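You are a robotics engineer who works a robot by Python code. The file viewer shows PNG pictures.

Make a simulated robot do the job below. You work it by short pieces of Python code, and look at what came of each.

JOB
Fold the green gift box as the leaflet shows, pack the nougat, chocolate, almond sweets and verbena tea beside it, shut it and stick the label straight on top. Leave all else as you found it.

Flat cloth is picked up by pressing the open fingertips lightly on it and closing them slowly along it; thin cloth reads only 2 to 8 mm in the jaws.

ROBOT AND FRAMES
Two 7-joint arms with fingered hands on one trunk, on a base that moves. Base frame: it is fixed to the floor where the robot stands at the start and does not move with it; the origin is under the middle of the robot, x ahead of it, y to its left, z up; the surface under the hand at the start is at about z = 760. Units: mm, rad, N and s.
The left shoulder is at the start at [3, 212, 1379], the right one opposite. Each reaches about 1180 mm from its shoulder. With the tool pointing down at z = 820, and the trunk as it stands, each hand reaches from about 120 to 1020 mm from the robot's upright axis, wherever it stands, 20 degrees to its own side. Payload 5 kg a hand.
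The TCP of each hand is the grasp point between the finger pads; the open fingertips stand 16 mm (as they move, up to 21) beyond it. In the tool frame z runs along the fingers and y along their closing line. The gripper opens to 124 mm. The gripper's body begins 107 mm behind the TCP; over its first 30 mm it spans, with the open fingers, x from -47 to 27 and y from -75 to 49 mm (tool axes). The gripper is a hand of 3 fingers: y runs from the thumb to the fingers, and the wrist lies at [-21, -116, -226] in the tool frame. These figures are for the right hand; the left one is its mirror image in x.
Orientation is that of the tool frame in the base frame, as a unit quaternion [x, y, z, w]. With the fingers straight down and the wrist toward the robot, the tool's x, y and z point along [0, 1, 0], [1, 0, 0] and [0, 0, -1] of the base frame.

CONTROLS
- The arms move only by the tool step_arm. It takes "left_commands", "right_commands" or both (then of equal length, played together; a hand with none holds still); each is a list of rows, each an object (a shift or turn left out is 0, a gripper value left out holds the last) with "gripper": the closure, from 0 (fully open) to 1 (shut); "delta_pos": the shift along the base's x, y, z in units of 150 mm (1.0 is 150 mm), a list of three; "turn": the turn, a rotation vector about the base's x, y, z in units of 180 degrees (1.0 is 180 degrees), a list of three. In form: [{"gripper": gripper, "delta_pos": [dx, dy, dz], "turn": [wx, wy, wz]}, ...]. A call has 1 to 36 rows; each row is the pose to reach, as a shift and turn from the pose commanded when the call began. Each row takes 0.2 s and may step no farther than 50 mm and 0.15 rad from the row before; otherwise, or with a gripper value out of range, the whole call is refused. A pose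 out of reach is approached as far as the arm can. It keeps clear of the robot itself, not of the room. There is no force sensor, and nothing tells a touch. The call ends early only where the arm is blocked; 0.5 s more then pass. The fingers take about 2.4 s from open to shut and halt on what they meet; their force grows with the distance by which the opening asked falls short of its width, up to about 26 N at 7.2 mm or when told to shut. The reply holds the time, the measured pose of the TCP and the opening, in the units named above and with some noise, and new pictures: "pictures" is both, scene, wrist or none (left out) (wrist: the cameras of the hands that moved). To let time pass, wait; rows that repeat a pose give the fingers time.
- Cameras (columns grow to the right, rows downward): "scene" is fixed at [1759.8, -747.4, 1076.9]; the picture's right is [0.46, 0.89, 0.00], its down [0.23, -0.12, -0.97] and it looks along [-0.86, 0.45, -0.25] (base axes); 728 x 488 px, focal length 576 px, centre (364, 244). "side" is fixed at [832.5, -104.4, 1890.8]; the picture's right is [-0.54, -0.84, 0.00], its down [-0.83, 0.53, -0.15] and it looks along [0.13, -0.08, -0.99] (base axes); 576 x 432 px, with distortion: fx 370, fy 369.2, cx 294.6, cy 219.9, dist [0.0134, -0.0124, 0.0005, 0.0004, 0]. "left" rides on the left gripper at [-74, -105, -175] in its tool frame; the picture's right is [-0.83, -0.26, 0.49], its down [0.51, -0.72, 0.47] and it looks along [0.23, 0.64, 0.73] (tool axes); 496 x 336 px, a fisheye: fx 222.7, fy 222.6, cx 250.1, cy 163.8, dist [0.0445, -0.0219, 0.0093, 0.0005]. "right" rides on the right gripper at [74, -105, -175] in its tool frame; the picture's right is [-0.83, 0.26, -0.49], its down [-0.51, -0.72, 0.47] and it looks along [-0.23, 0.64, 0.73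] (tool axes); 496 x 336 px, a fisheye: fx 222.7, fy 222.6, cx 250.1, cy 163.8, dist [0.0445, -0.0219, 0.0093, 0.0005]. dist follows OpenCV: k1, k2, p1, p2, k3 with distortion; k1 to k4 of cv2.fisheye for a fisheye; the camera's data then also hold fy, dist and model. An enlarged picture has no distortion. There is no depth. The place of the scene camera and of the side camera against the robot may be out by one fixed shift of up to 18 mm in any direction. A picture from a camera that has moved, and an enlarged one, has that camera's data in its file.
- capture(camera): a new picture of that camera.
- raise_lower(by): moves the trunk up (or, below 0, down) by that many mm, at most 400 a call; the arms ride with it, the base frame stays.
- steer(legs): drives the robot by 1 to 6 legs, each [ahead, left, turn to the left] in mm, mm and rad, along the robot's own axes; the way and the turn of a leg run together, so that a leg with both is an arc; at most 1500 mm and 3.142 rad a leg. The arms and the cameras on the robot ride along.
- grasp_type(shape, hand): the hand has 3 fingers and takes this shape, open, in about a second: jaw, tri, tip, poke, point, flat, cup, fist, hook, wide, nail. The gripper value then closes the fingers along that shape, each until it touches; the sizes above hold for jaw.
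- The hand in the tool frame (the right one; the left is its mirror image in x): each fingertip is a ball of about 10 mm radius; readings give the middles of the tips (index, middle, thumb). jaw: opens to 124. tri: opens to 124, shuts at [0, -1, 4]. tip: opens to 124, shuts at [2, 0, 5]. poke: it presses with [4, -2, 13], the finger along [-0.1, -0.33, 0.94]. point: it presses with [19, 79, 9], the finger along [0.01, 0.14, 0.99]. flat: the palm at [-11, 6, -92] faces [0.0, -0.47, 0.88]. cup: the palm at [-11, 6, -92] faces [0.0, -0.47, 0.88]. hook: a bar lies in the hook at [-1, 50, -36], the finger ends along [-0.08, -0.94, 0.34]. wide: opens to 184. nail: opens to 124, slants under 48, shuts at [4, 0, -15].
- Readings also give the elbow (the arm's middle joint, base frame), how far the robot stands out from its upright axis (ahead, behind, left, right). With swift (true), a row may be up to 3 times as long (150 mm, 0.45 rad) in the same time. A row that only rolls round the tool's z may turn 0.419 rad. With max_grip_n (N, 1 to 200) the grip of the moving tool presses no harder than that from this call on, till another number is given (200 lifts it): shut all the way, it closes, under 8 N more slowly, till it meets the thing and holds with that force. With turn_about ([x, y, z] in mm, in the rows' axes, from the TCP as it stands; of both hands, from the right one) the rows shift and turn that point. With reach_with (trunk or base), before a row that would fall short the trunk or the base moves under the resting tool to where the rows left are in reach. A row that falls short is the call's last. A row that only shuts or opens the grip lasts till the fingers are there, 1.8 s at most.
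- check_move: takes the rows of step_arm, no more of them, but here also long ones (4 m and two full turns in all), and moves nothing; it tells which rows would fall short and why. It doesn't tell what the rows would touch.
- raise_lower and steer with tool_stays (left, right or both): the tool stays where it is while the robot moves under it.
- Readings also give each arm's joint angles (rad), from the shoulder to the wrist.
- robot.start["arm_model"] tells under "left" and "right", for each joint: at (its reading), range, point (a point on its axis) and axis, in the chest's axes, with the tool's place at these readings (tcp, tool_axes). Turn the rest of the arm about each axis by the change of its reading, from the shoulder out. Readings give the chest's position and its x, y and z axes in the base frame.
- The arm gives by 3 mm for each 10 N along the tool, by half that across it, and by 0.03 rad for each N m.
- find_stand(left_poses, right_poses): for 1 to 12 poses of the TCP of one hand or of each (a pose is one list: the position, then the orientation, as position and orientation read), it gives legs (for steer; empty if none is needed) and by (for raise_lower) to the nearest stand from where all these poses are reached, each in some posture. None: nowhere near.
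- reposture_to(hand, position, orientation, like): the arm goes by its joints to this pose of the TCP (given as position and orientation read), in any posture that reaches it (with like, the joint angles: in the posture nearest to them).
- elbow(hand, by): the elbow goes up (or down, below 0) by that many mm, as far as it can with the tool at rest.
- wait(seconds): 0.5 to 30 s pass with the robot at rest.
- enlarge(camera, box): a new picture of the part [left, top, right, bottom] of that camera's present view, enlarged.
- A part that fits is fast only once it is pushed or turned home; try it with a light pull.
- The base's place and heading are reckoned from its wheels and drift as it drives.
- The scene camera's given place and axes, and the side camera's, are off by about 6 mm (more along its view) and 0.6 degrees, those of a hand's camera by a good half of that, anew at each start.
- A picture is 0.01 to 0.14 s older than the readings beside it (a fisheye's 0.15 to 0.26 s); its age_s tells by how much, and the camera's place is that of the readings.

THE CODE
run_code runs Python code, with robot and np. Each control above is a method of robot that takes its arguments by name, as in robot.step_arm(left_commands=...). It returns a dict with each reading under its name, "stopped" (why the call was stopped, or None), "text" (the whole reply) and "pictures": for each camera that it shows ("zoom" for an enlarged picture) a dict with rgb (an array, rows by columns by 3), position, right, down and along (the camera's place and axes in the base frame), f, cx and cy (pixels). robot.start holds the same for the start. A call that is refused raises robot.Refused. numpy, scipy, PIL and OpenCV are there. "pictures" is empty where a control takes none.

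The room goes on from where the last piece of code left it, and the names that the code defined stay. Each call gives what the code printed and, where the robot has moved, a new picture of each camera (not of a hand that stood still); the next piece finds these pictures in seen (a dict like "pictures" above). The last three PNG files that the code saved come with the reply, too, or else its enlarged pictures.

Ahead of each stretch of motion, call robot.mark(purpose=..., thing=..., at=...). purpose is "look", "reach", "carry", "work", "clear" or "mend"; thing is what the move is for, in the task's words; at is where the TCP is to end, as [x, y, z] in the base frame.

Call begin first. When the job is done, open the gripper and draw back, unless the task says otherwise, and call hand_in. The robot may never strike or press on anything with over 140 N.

Request:
begin()

```text
The code runs in /workdir/runs/start0.
time: 0.0
left_position: [779.4, 346.1, 872.0]
left_orientation: [0.707, 0.707, 0.0, 0.0]
left_opening: 123.7
left_shape: jaw
left_fingertips: [[-9.0, 71.0, 4.4], [16.0, 71.6, 4.6], [-0.1, -72.0, 1.5]]
left_joint angles: [0.848, 0.801, -0.867, 1.459, 0.695, -0.97, 0.572]
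left_elbow: [256.7, 536.8, 1132.8]
right_position: [589.5, -275.4, 945.9]
right_orientation: [0.707, 0.708, 0.0, 0.001]
right_opening: 123.8
right_shape: jaw
right_fingertips: [[9.1, 71.5, 4.3], [-16.4, 72.7, 4.6], [0.2, -72.3, 3.0]]
right_joint angles: [0.281, 0.503, -0.14, 2.098, 0.367, -1.515, 0.356]
right_elbow: [104.9, -435.8, 968.3]
trunk travel left (down, up): [-563.0, 0.0]
robot x, y, heading: [-2.5, -2.8, 0.0]
stands out: [875.0, 260.0, 631.0, 525.0]
chest position: [-16.1, 1.0, 1380.6]
chest axes: [[0.9931, 0.0, -0.1172], [0.0, 1.0, 0.0], [0.1172, 0.0, 0.9931]]
at 0 s; pictures: scene, right, left, side
```

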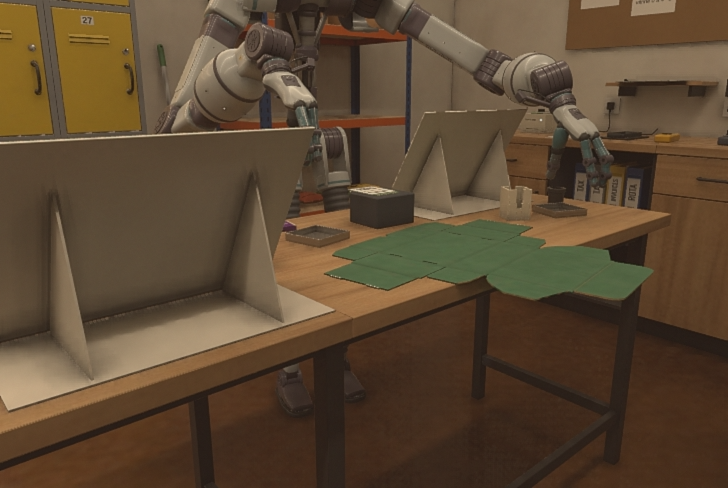

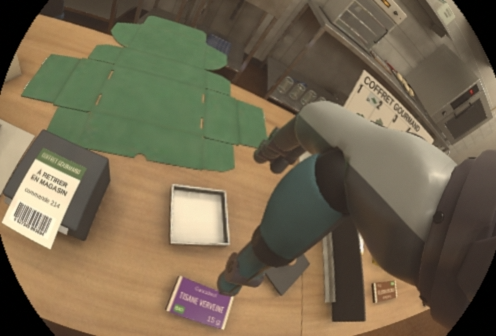

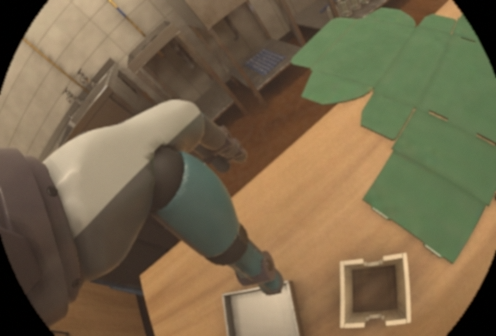

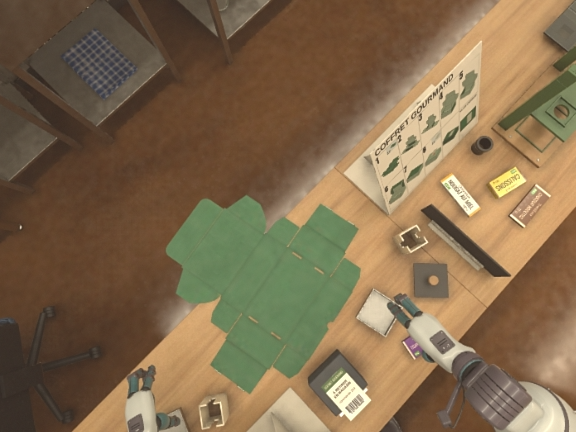

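```python
print(robot.start.keys())
for k,v in robot.start['pictures'].items():
    print(k,{a:b for a,b in v.items() if a!='rgb'})
print(robot.start['arm_model'])
r=robot.enlarge(camera='side',box=[350,30,510,230])
print(r.keys(), r['text'])
```

```text
dict_keys(['stopped', 'text', 'time', 'left_position', 'left_orientation', 'left_opening', 'left_shape', 'left_fingertips', 'left_joint angles', 'left_elbow', 'right_position', 'right_orientation', 'right_opening', 'right_shape', 'right_fingertips', 'right_joint angles', 'right_elbow', 'trunk travel left (down, up)', 'robot x, y, heading', 'stands out', 'chest position', 'chest axes', 'pictures', 'arm_model'])
scene {'position': array([1759.8, -747.4, 1076.9]), 'right': array([0.4603, 0.8878, 0.    ]), 'down': array([ 0.2257, -0.117 , -0.9671]), 'along': array([-0.8586,  0.4451, -0.2543]), 'f': 576.5, 'cx': 364.0, 'cy': 244.0, 'age_s': 0.05}
right {'position': array([ 485.1, -201.1, 1121. ]), 'right': array([ 0.2633, -0.8294,  0.4927]), 'down': array([-0.7221, -0.5081, -0.4694]), 'along': array([ 0.6396, -0.2322, -0.7327]), 'f': 222.7, 'cx': 250.1, 'cy': 163.8, 'fy': 222.6, 'dist': array([ 0.0445, -0.0219,  0.0093,  0.0005]), 'model': 'fisheye', 'age_s': 0.168}
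left {'position': array([ 675. ,  270.9, 1048.2]), 'right': array([-0.2614, -0.8302, -0.4923]), 'down': array([-0.7221,  0.5066, -0.4711]), 'along': array([ 0.6405,  0.2323, -0.7319]), 'f': 222.7, 'cx': 250.1, 'cy': 163.8, 'fy': 222.6, 'dist': array([ 0.0445, -0.0219,  0.0093,  0.0005]), 'model': 'fisheye', 'age_s': 0.26}
side {'position': array([ 832.5, -104.4, 1890.8]), 'right': array([-0.5391, -0.8422,  0.    ]), 'down': array([-0.8321,  0.5327, -0.1544]), 'along': array([ 0.1301, -0.0832, -0.988 ]), 'f': 370.0, 'cx': 294.6, 'cy': 219.9, 'fy': 369.2, 'dist': array([ 0.0134, -0.0124,  0.0005,  0.0004,  0.    ]), 'model': 'radial', 'age_s': 0.058}
{'left': {'at': [0.84858, 0.8018, -0.86708, 1.45944, 0.69412, -0.97075, 0.57194], 'range': [[-1.15192, 2.96706], [-0.40143, 2.56563], [-2.56563, 2.56563], [0.03491, 2.51327], [-2.86234, 2.86234], [-2.00713, 2.00713], [-3.00197, 3.00197]], 'point': [[20.0, 127.9, 0.0], [20.0, 211.7, 0.0], [94.9, 314.9, -66.0], [299.7, 536.5, -215.5], [441.0, 501.1, -222.3], [708.7, 366.8, -200.8], [746.8, 366.9, -240.6]], 'axis': [[0.0, -1.0, 0.0], [0.6611, 0.0, 0.7503], [-0.5217, -0.7187, 0.4597], [-0.1551, -0.4499, -0.8795], [-0.8916, 0.4471, -0.0714], [-0.3913, -0.8404, -0.375], [-0.6914, -0.0004, 0.7224]], 'slides': [False, False, False, False, False, False, False], 'tcp': [850.2, 345.6, -411.2], 'tool_axes': [[0.0003, 1.0, 0.0008], [0.9931, -0.0004, 0.1174], [0.1174, 0.0008, -0.9931]]}, 'right': {'at': [0.28152, 0.50231, -0.13963, 2.09841, 0.36687, -1.5146, 0.35605], 'range': [[-1.15192, 2.96706], [-0.40143, 2.56563], [-2.56563, 2.56563], [0.03491, 2.51327], [-2.86234, 2.86234], [-2.00713, 2.00713], [-3.00197, 3.00197]], 'point': [[20.0, -128.0, 0.0], [20.0, -211.7, 0.0], [54.9, -280.8, -120.8], [171.3, -437.7, -395.2], [297.5, -401.3, -331.9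], [512.3, -296.8, -149.9], [550.3, -296.8, -189.7]], 'axis': [[0.0, -1.0, 0.0], [-0.9607, 0.0, -0.2778], [0.2434, -0.4815, -0.842], [0.0013, -0.8679, 0.4967], [0.7154, 0.3478, 0.606], [0.2518, -0.9374, 0.2407], [0.691, 0.0, -0.7229]], 'slides': [False, False, False, False, False, False, False], 'tcp': [653.6, -275.5, -360.4], 'tool_axes': [[0.0002, 1.0, 0.0001], [0.9932, -0.0002, 0.1168], [0.1168, 0.0001, -0.9932]]}}
dict_keys(['stopped', 'text', '2.18 times; it has an f, cx and cy of its own', 'pictures']) 2.18 times; it has an f, cx and cy of its own
at 0 s; pictures: 002_zoom.png
```

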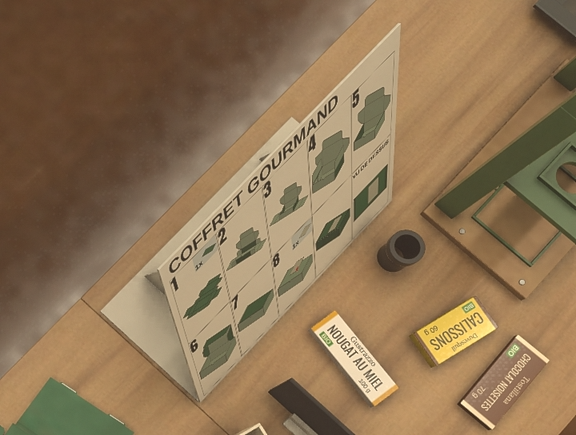

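```python
import cv2, os
from PIL import Image
from scipy.spatial.transform import Rotation as Rot
def save(name,img):
    Image.fromarray(np.ascontiguousarray(img)).save(name)
def zoom(cam,box):
    r=robot.enlarge(camera=cam,box=[int(b) for b in box])
    return r['pictures']['zoom']
z=zoom('side',[365,130,430,215]); print({a:b for a,b in z.items() if a!='rgb'}, z['rgb'].shape)
z=zoom('side',[400,80,465,175])
z=zoom('side',[430,40,495,150])
```

```text
{'position': array([ 832.5, -104.4, 1890.8]), 'right': array([-0.5391, -0.8422,  0.    ]), 'down': array([-0.8321,  0.5327, -0.1544]), 'along': array([ 0.1301, -0.0832, -0.988 ]), 'f': 1893.8, 'cx': -237.9, 'cy': 460.5, 'age_s': 0.058} (435, 576, 3)
at 0 s; pictures: 003_zoom.png, 004_zoom.png, 005_zoom.png
```

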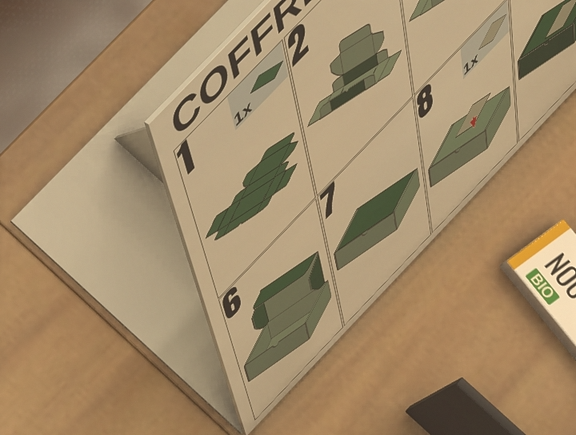

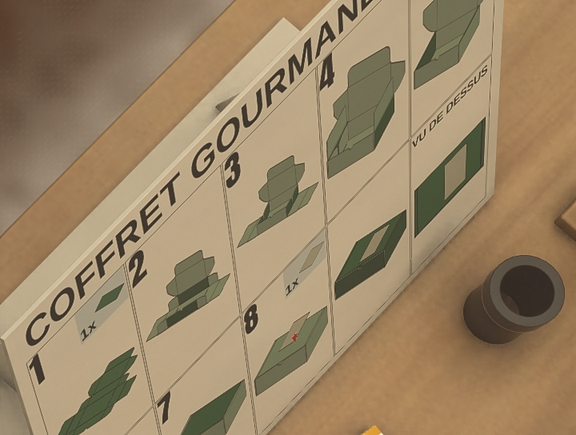

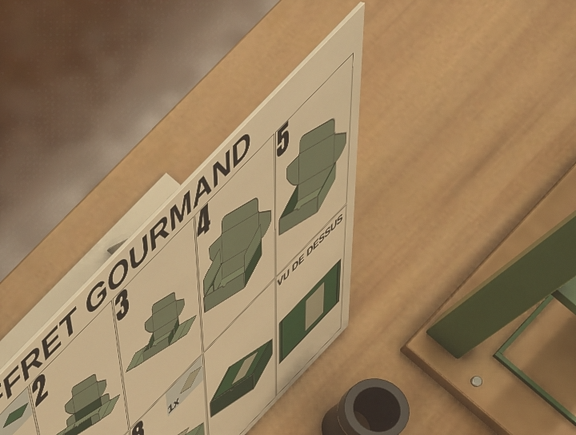

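```python
z=zoom('right',[330,60,450,170]); print({a:b for a,b in z.items() if a!='rgb'}, z['rgb'].shape)
z=zoom('right',[10,10,280,190])
z=zoom('right',[130,170,420,336])
```

```text
{'position': array([ 485.1, -201.1, 1121. ]), 'right': array([ 0.2633, -0.8294,  0.4927]), 'down': array([-0.7221, -0.5081, -0.4694]), 'along': array([ 0.6396, -0.2322, -0.7327]), 'f': 520.7, 'cx': -194.4, 'cy': 417.4, 'age_s': 0.168} (496, 496, 3)
at 0 s; pictures: 006_zoom.png, 007_zoom.png, 008_zoom.png
```

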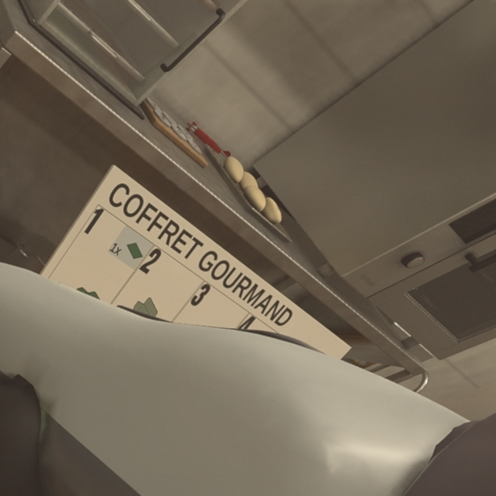

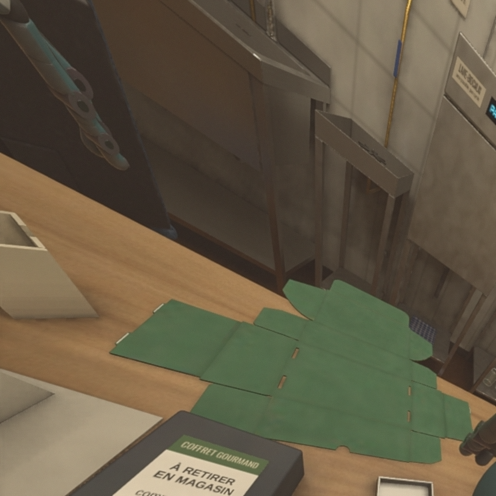

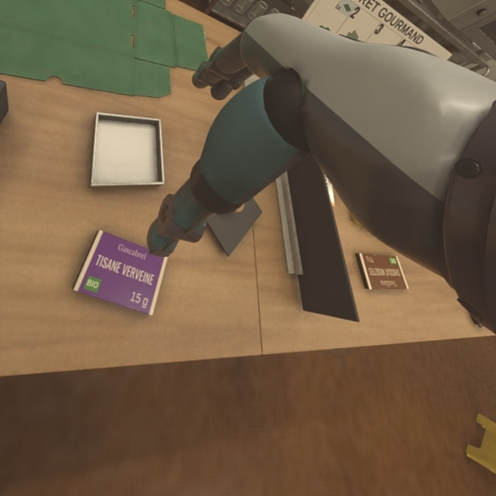

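```python
def proj(c,P):
    P=np.asarray(P,float); d=P-c['position']
    x=d@c['right']; y=d@c['down']; z=d@c['along']
    m=c.get('model')
    fy=c.get('fy',c['f'])
    if m=='fisheye':
        r=np.sqrt(x*x+y*y)+1e-9; th=np.arctan2(r,z); k=c['dist']
        td=th*(1+k[0]*th**2+k[1]*th**4+k[2]*th**6+k[3]*th**8)
        return np.stack([c['cx']+c['f']*td*x/r,c['cy']+fy*td*y/r],-1)
    x=x/z;y=y/z
    if m=='radial':
        k1,k2,p1,p2,k3=c['dist']; r2=x*x+y*y; g=1+k1*r2+k2*r2*r2+k3*r2**3
        x,y=x*g+2*p1*x*y+p2*(r2+2*x*x), y*g+p1*(r2+2*y*y)+2*p2*x*y
    return np.stack([c['cx']+c['f']*x,c['cy']+fy*y],-1)
def ray(c,uv):
    u,v=uv; fy=c.get('fy',c['f']); m=c.get('model')
    K=np.array([[c['f'],0,c['cx']],[0,fy,c['cy']],[0,0,1.]])
    if m=='fisheye':
        x=(u-c['cx'])/c['f'];y=(v-c['cy'])/fy; td=np.hypot(x,y)+1e-12;k=c['dist'];th=td
        for i in range(20):
            th=th-(th*(1+k[0]*th**2+k[1]*th**4+k[2]*th**6+k[3]*th**8)-td)/(1+3*k[0]*th**2+5*k[1]*th**4+7*k[2]*th**6+9*k[3]*th**8)
        d=np.array([np.sin(th)*x/td,np.sin(th)*y/td,np.cos(th)])
    else:
        if m=='radial':
            x,y=cv2.undistortPoints(np.array([[[u,v]]],float),K,np.array(c['dist']))[0,0]
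        else: x=(u-c['cx'])/c['f'];y=(v-c['cy'])/fy
        d=np.array([x,y,1.])
    d=d[0]*c['right']+d[1]*c['down']+d[2]*c['along']
    return d/np.linalg.norm(d)
def hit(c,uv,z=760):
    d=ray(c,uv); return c['position']+d*(z-c['position'][2])/d[2]
def tri(obs):
    A=np.zeros((3,3));b=np.zeros(3)
    for c,uv in obs:
        d=ray(c,uv);M=np.eye(3)-np.outer(d,d);A+=M;b+=M@c['position']
    P=np.linalg.solve(A,b)
    return P,[np.round(proj(c,P)-uv,1) for c,uv in obs]
def tiles(cam,box,size):
    out=[]
    W,H=size
    x=box[0]
    while True:
        y=box[1]
        while True:
            out.append(zoom(cam,[x,y,x+W,y+H]))
            if y+H>=box[3]:break
            y=min(y+int(H*.85),box[3]-H)
        if x+W>=box[2]:break
        x=min(x+int(W*.85),box[2]-W)
    return out
def warp(cs,P):
    out=np.zeros(P.shape[:2]+(3,),np.float32);wt=np.zeros(P.shape[:2],np.float32)
    for c in cs:
        uv=proj(c,P).astype(np.float32);h,w=c['rgb'].shape[:2]
        im=cv2.remap(c['rgb'],uv[...,0],uv[...,1],cv2.INTER_CUBIC)
        m=np.minimum(np.minimum(uv[...,0],w-1-uv[...,0]),np.minimum(uv[...,1],h-1-uv[...,1]))
        if c.get('model')!='fisheye': m=m*(((P-c['position'])@c['along'])>0)
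        m=np.clip(m,0,30)
        out+=im*m[...,None];wt+=m
    return np.clip(out/np.maximum(wt,1e-6)[...,None],0,255).astype(np.uint8)
def ortho(cs,xr,yr,z=760,s=2,grid=50):
    # picture: up=+x, left=+y
    xs=np.arange(xr[1],xr[0],-1/s);ys=np.arange(yr[1],yr[0],-1/s)
    Y,X=np.meshgrid(ys,xs);P=np.stack([X,Y,np.full_like(X,z)],-1)
    im=warp(cs,P)
    if grid:
        for x in np.arange(np.ceil(xr[0]/grid)*grid,xr[1],grid):
            r=int(round((xr[1]-x)*s)); 
            cv2.putText(im,str(int(x)),(0,r+4),0,.4,(255,255,0),1)
            for y in np.arange(np.ceil(yr[0]/grid)*grid,yr[1],grid):
                cc=int(round((yr[1]-y)*s)); cv2.drawMarker(im,(cc,r),(255,255,0),cv2.MARKER_CROSS,5,1)
        for y in np.arange(np.ceil(yr[0]/grid)*grid,yr[1],grid):
            cc=int(round((yr[1]-y)*s)); cv2.putText(im,str(int(y)),(cc-12,10),0,.4,(255,255,0),1)
    return im
S0=robot.start['pictures']
side_t=tiles('side',[0,0,576,432],(96,72))
print(len(side_t), side_t[0]['f'])
sd=S0['side']
# leaflet homography in undistorted image
cor=np.array([[372,155],[481,41],[478,136],[391,215]],float)
dirs=np.array([ray(sd,p) for p in cor])
A=hit(sd,cor[3],762);B=hit(sd,cor[2],762);print(A,B)
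sc=S0['scene']
print(tri([(sd,cor[0]),(sc,(313,128))]))
```

```text
49 2204.7
[ 833.48970698 -458.69184991  762.        ] [ 894.56369732 -838.84194849  762.        ]
(array([ 978.99109521, -423.19046524, 1027.06508685]), [array([ 0.7, -0.2]), array([1.1, 0.4])])
at 0 s; pictures: 055_zoom.png, 056_zoom.png, 057_zoom.png
```

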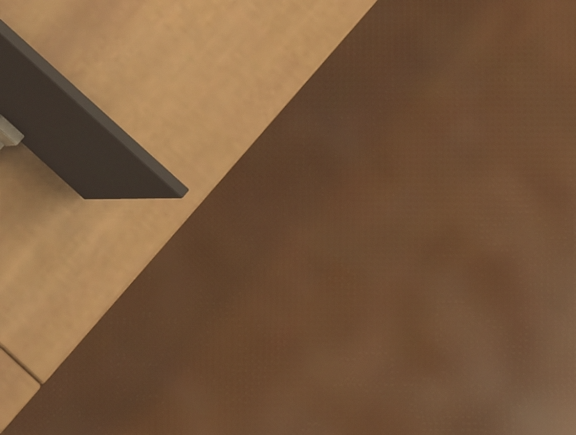

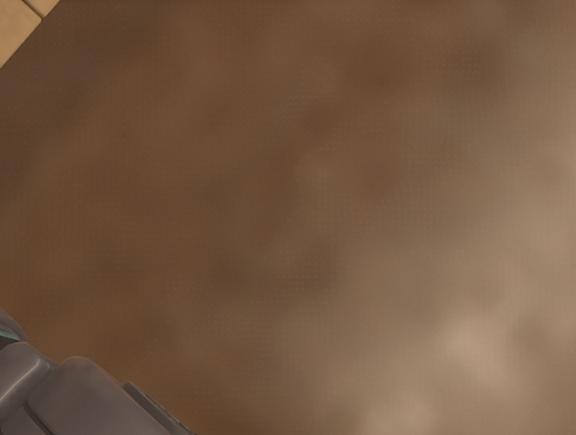

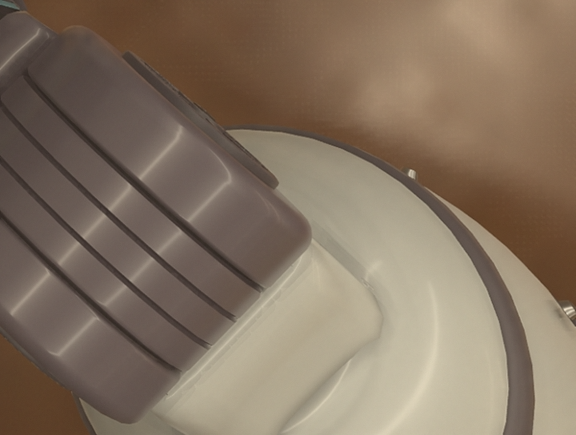

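```python
T=np.array([979,-423,1027.])
u=(B-A)/np.linalg.norm(B-A); v=A-T; v=v-u*(v@u); H=np.linalg.norm(v); v/=H
print(H,np.linalg.norm(B-A))
s=4
a,b=np.meshgrid(np.arange(-30,420,1/s),np.arange(-10,H+10,1/s))
P=T+a[...,None]*u+b[...,None]*v
im=warp(side_t,P)
save('leaf.png',im)
save('map.png',ortho(side_t,(350,1250),(-1100,600),s=1,grid=100))
```

```text
304.1781086506168 385.02484302394816
at 0 s; pictures: leaf.png, map.png
```

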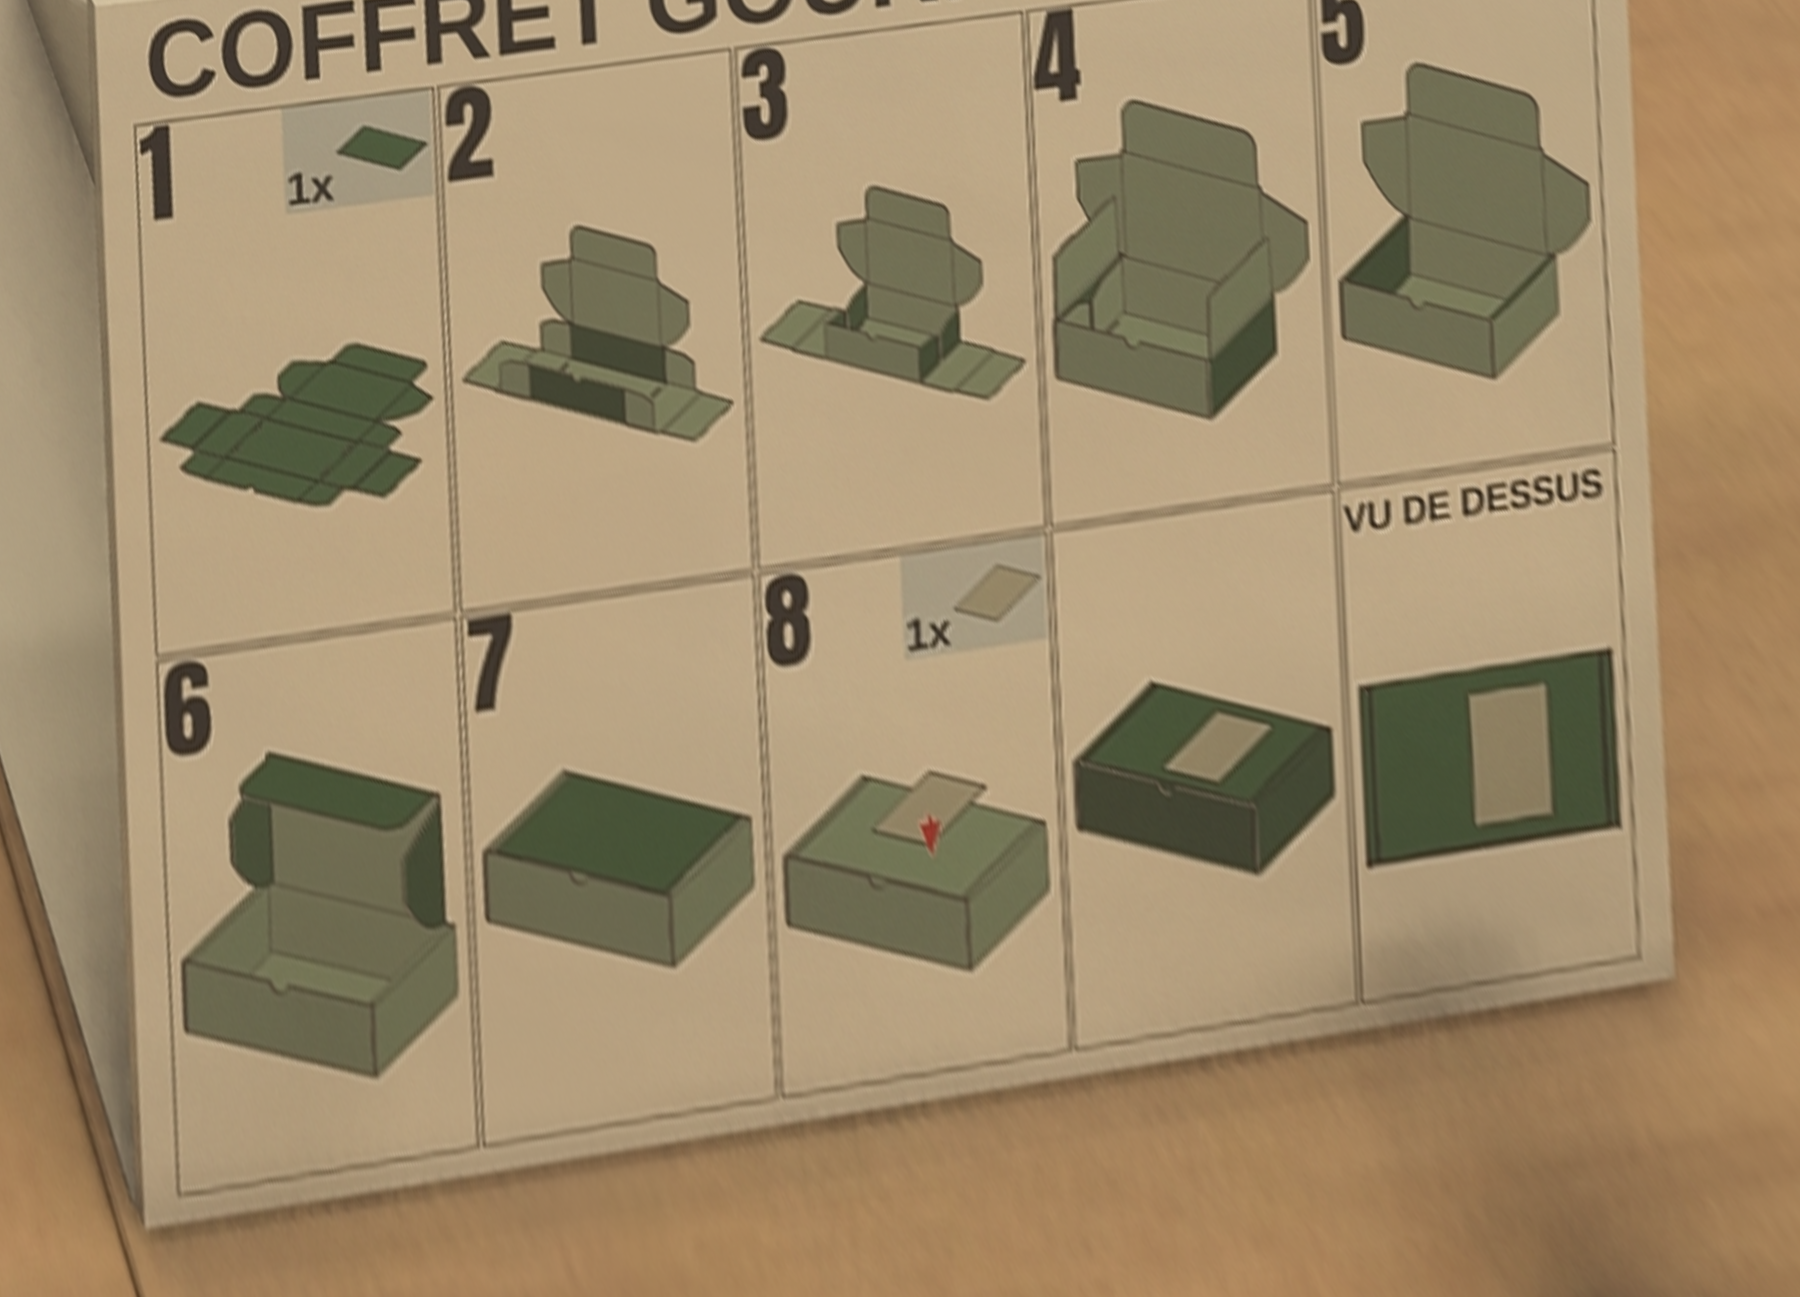

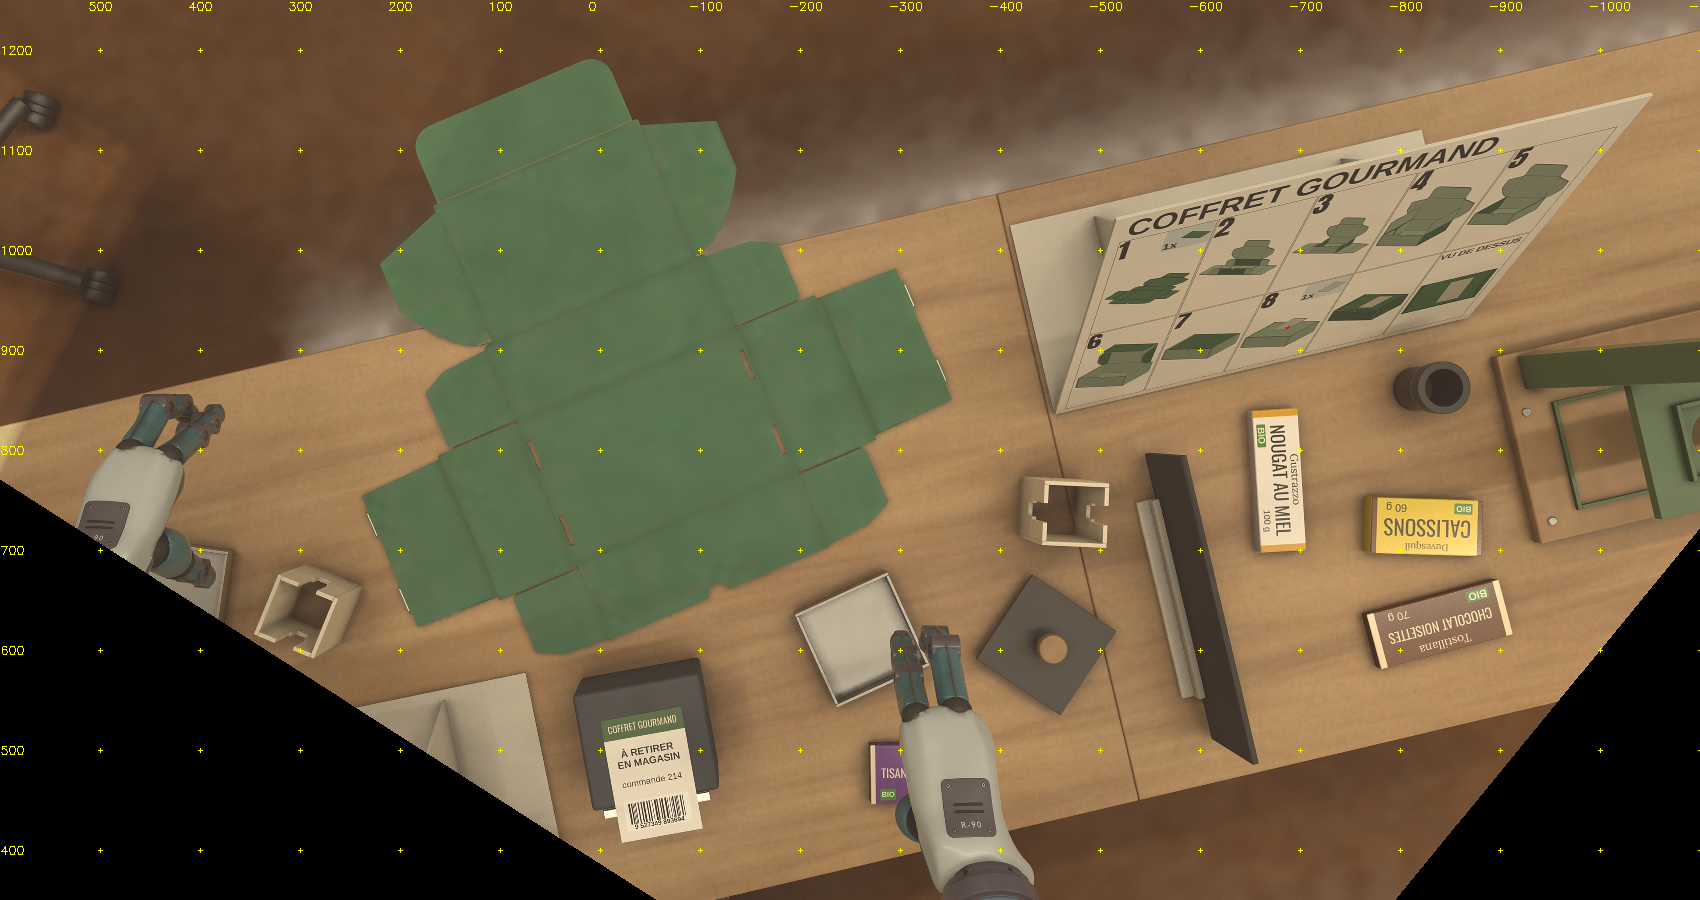

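```python
save('map.png',ortho(side_t,(560,1220),(-400,280),s=2.2,grid=50))
scene_t=tiles('scene',[240,150,690,330],(120,81))
print(len(scene_t))
def view(cs,c,box,s):
    # undistorted pinhole view of camera c
    u,v=np.meshgrid(np.arange(box[0],box[2],1/s),np.arange(box[1],box[3],1/s))
    D=((u-c['cx'])/c['f'])[...,None]*c['right']+((v-c['cy'])/c['f'])[...,None]*c['down']+c['along']
    return warp(cs,c['position']+D*1000)
save('sc.png',view(scene_t,sc,[270,160,690,320],4))
```

```text
15
at 0 s; pictures: map.png, sc.png
```

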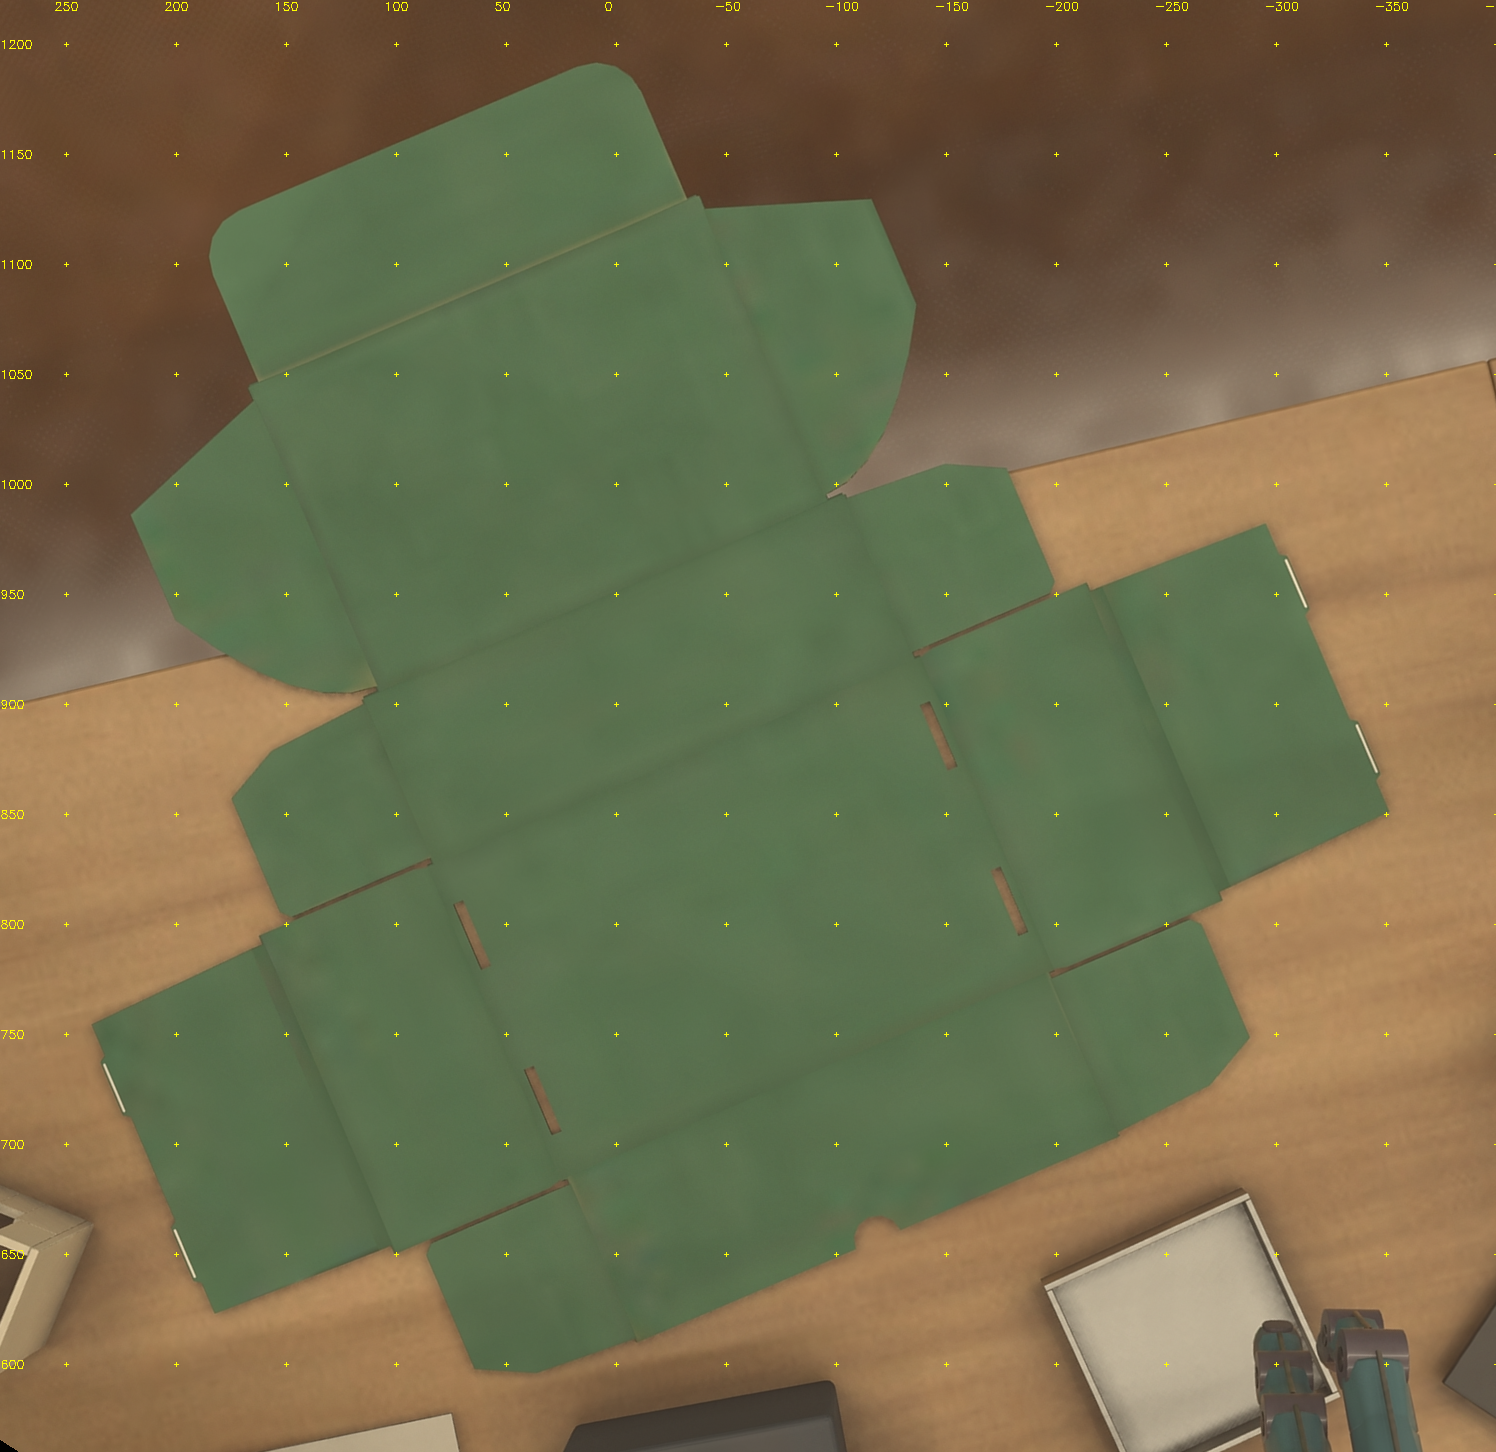

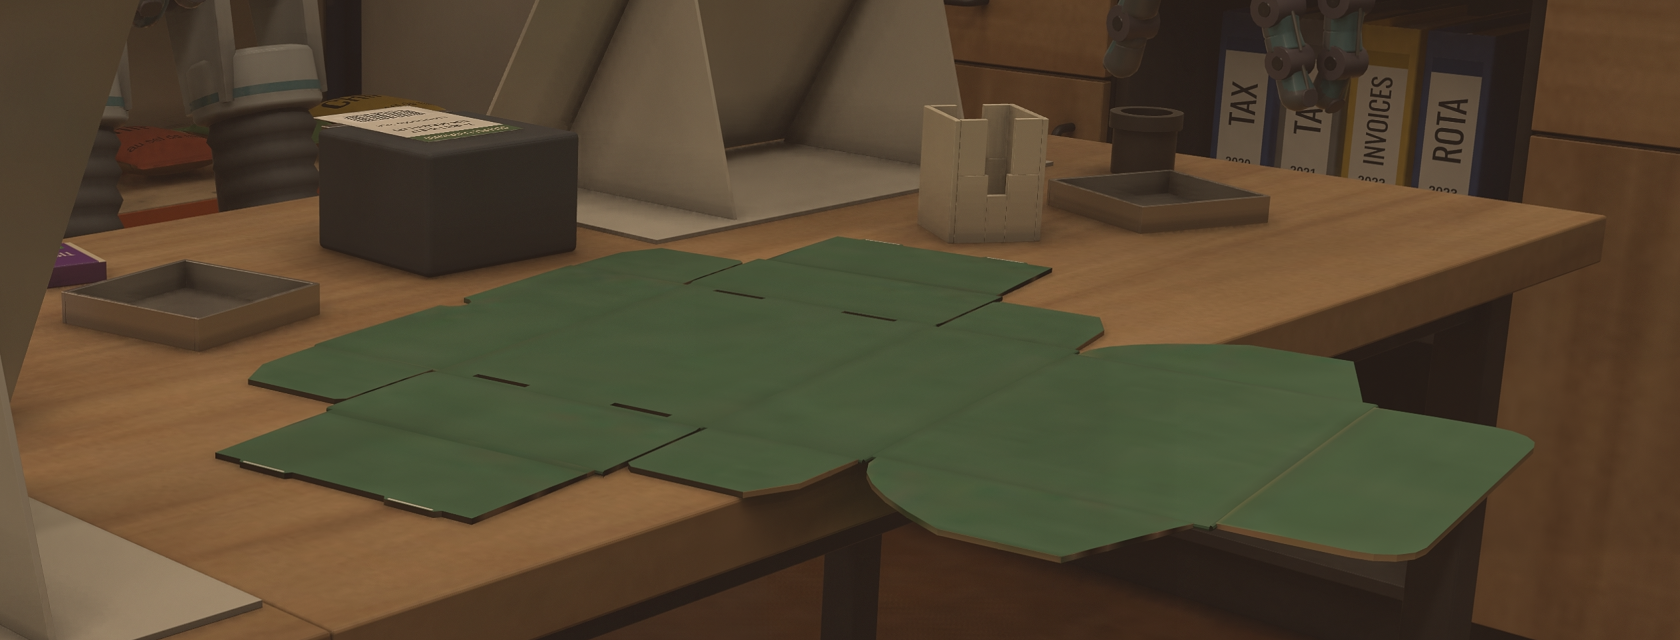

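```python
save('sc1.png',view(scene_t,sc,[315,235,475,300],10))
save('sc2.png',view(scene_t,sc,[430,210,660,310],7))
ht=tiles('scene',[500,50,640,212],(120,81))
save('sc3.png',view(ht,sc,[500,50,640,210],7))
```

```text
at 0 s; pictures: sc1.png, sc2.png, sc3.png
```

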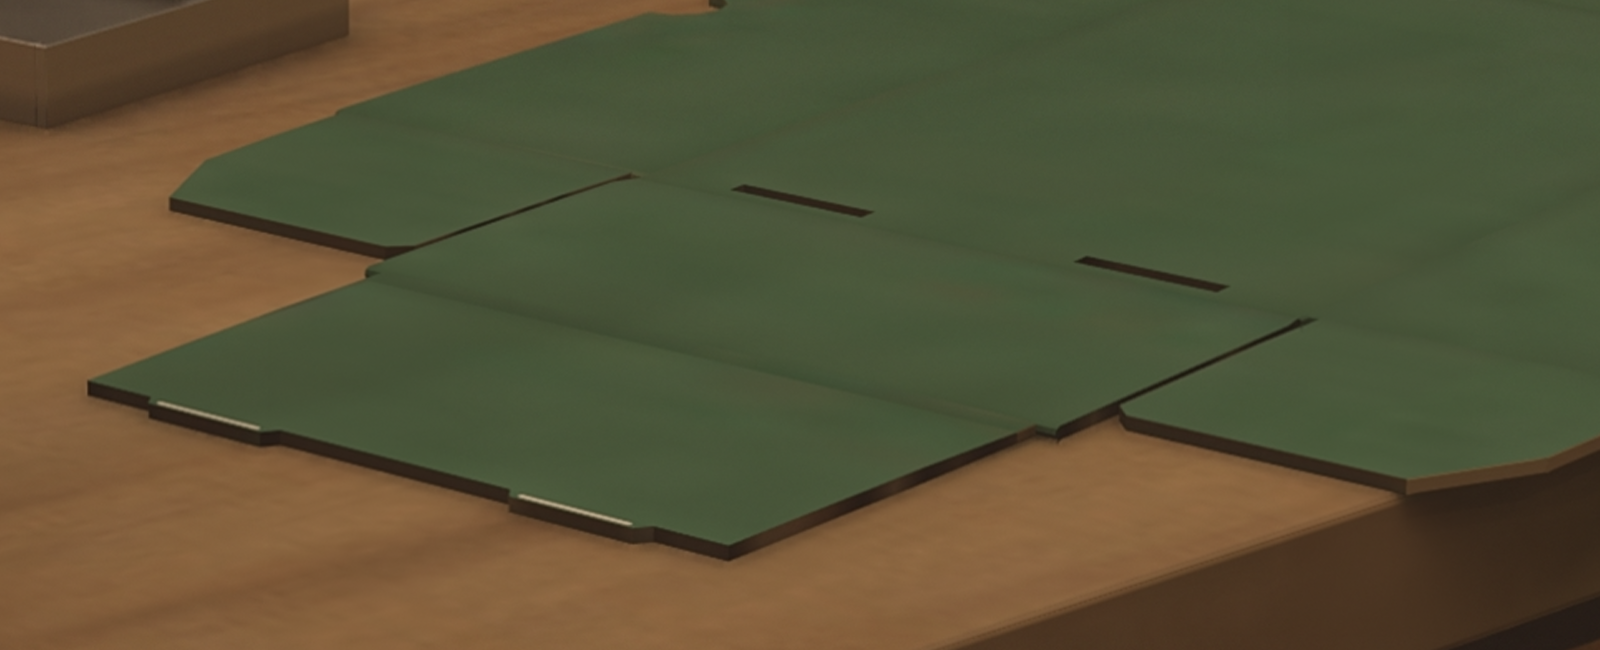

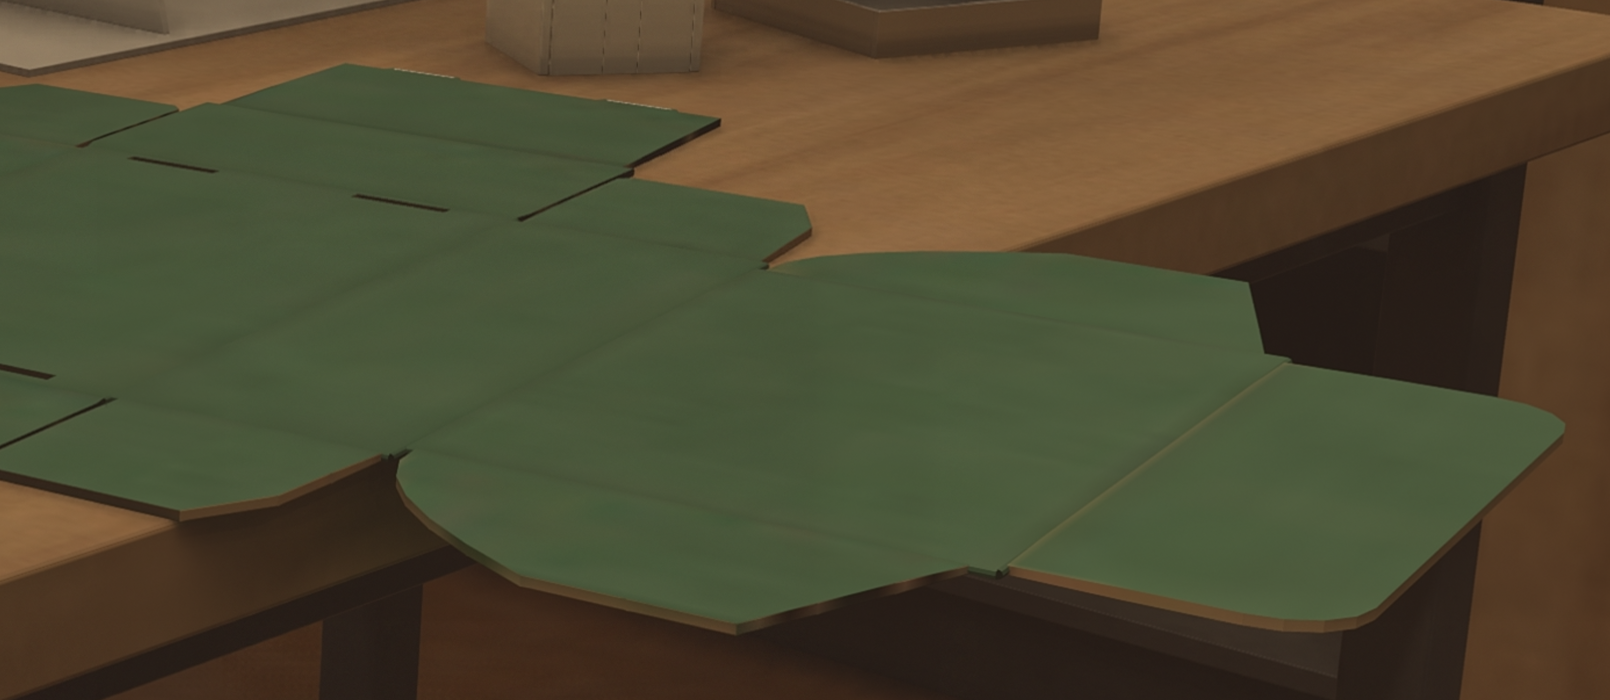

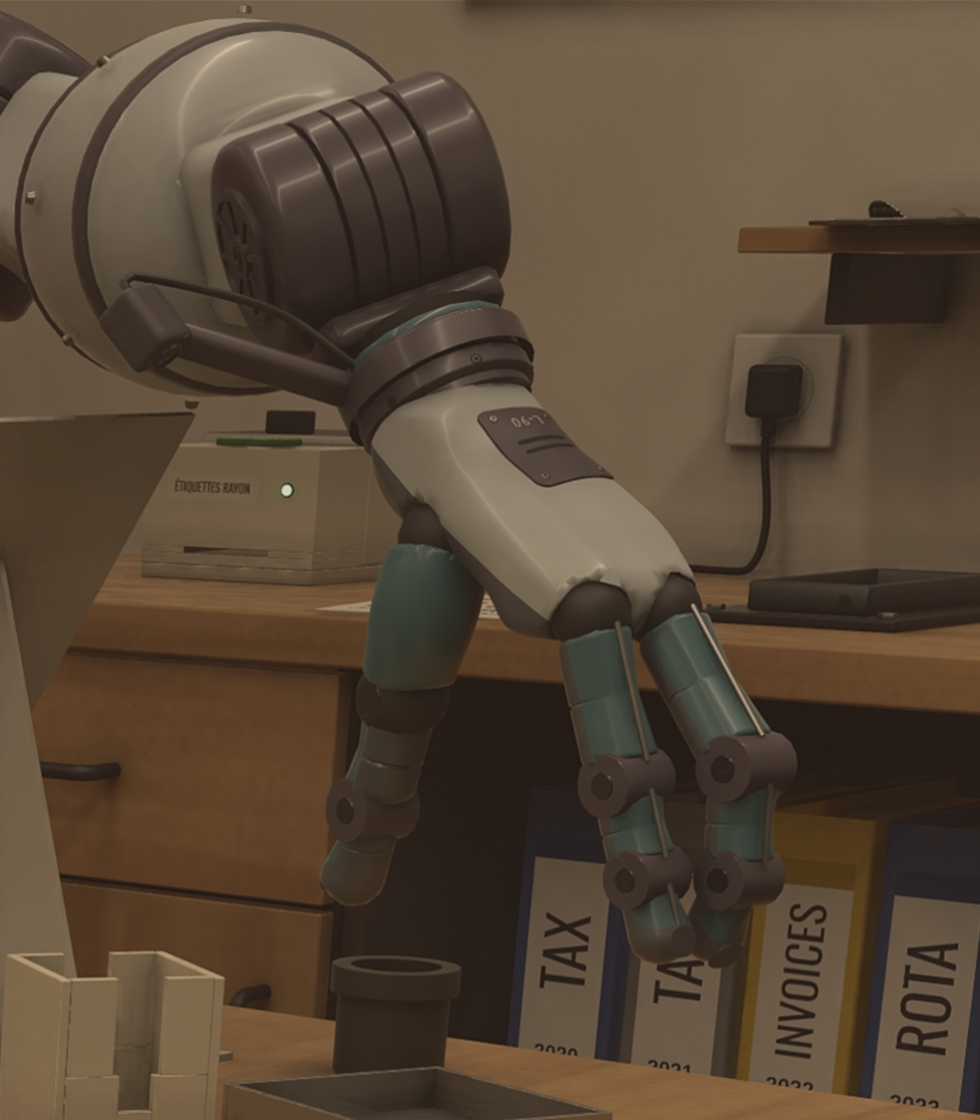

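```python
rt=tiles('right',[0,0,300,336],(100,84))
lt=tiles('left',[200,0,496,336],(100,84))
print(len(rt),len(lt),rt[0]['f'],rt[5]['f'])
save('o_r.png',ortho(rt,(400,1220),(-420,320),z=763,s=1.8))
save('o_l.png',ortho(lt,(560,1220),(-250,500),z=763,s=1.8))
save('o_c.png',ortho(scene_t,(560,1220),(-400,280),z=763,s=2))
```

```text
20 20 290.4 604.5
at 0 s; pictures: o_r.png, o_l.png, o_c.png
```

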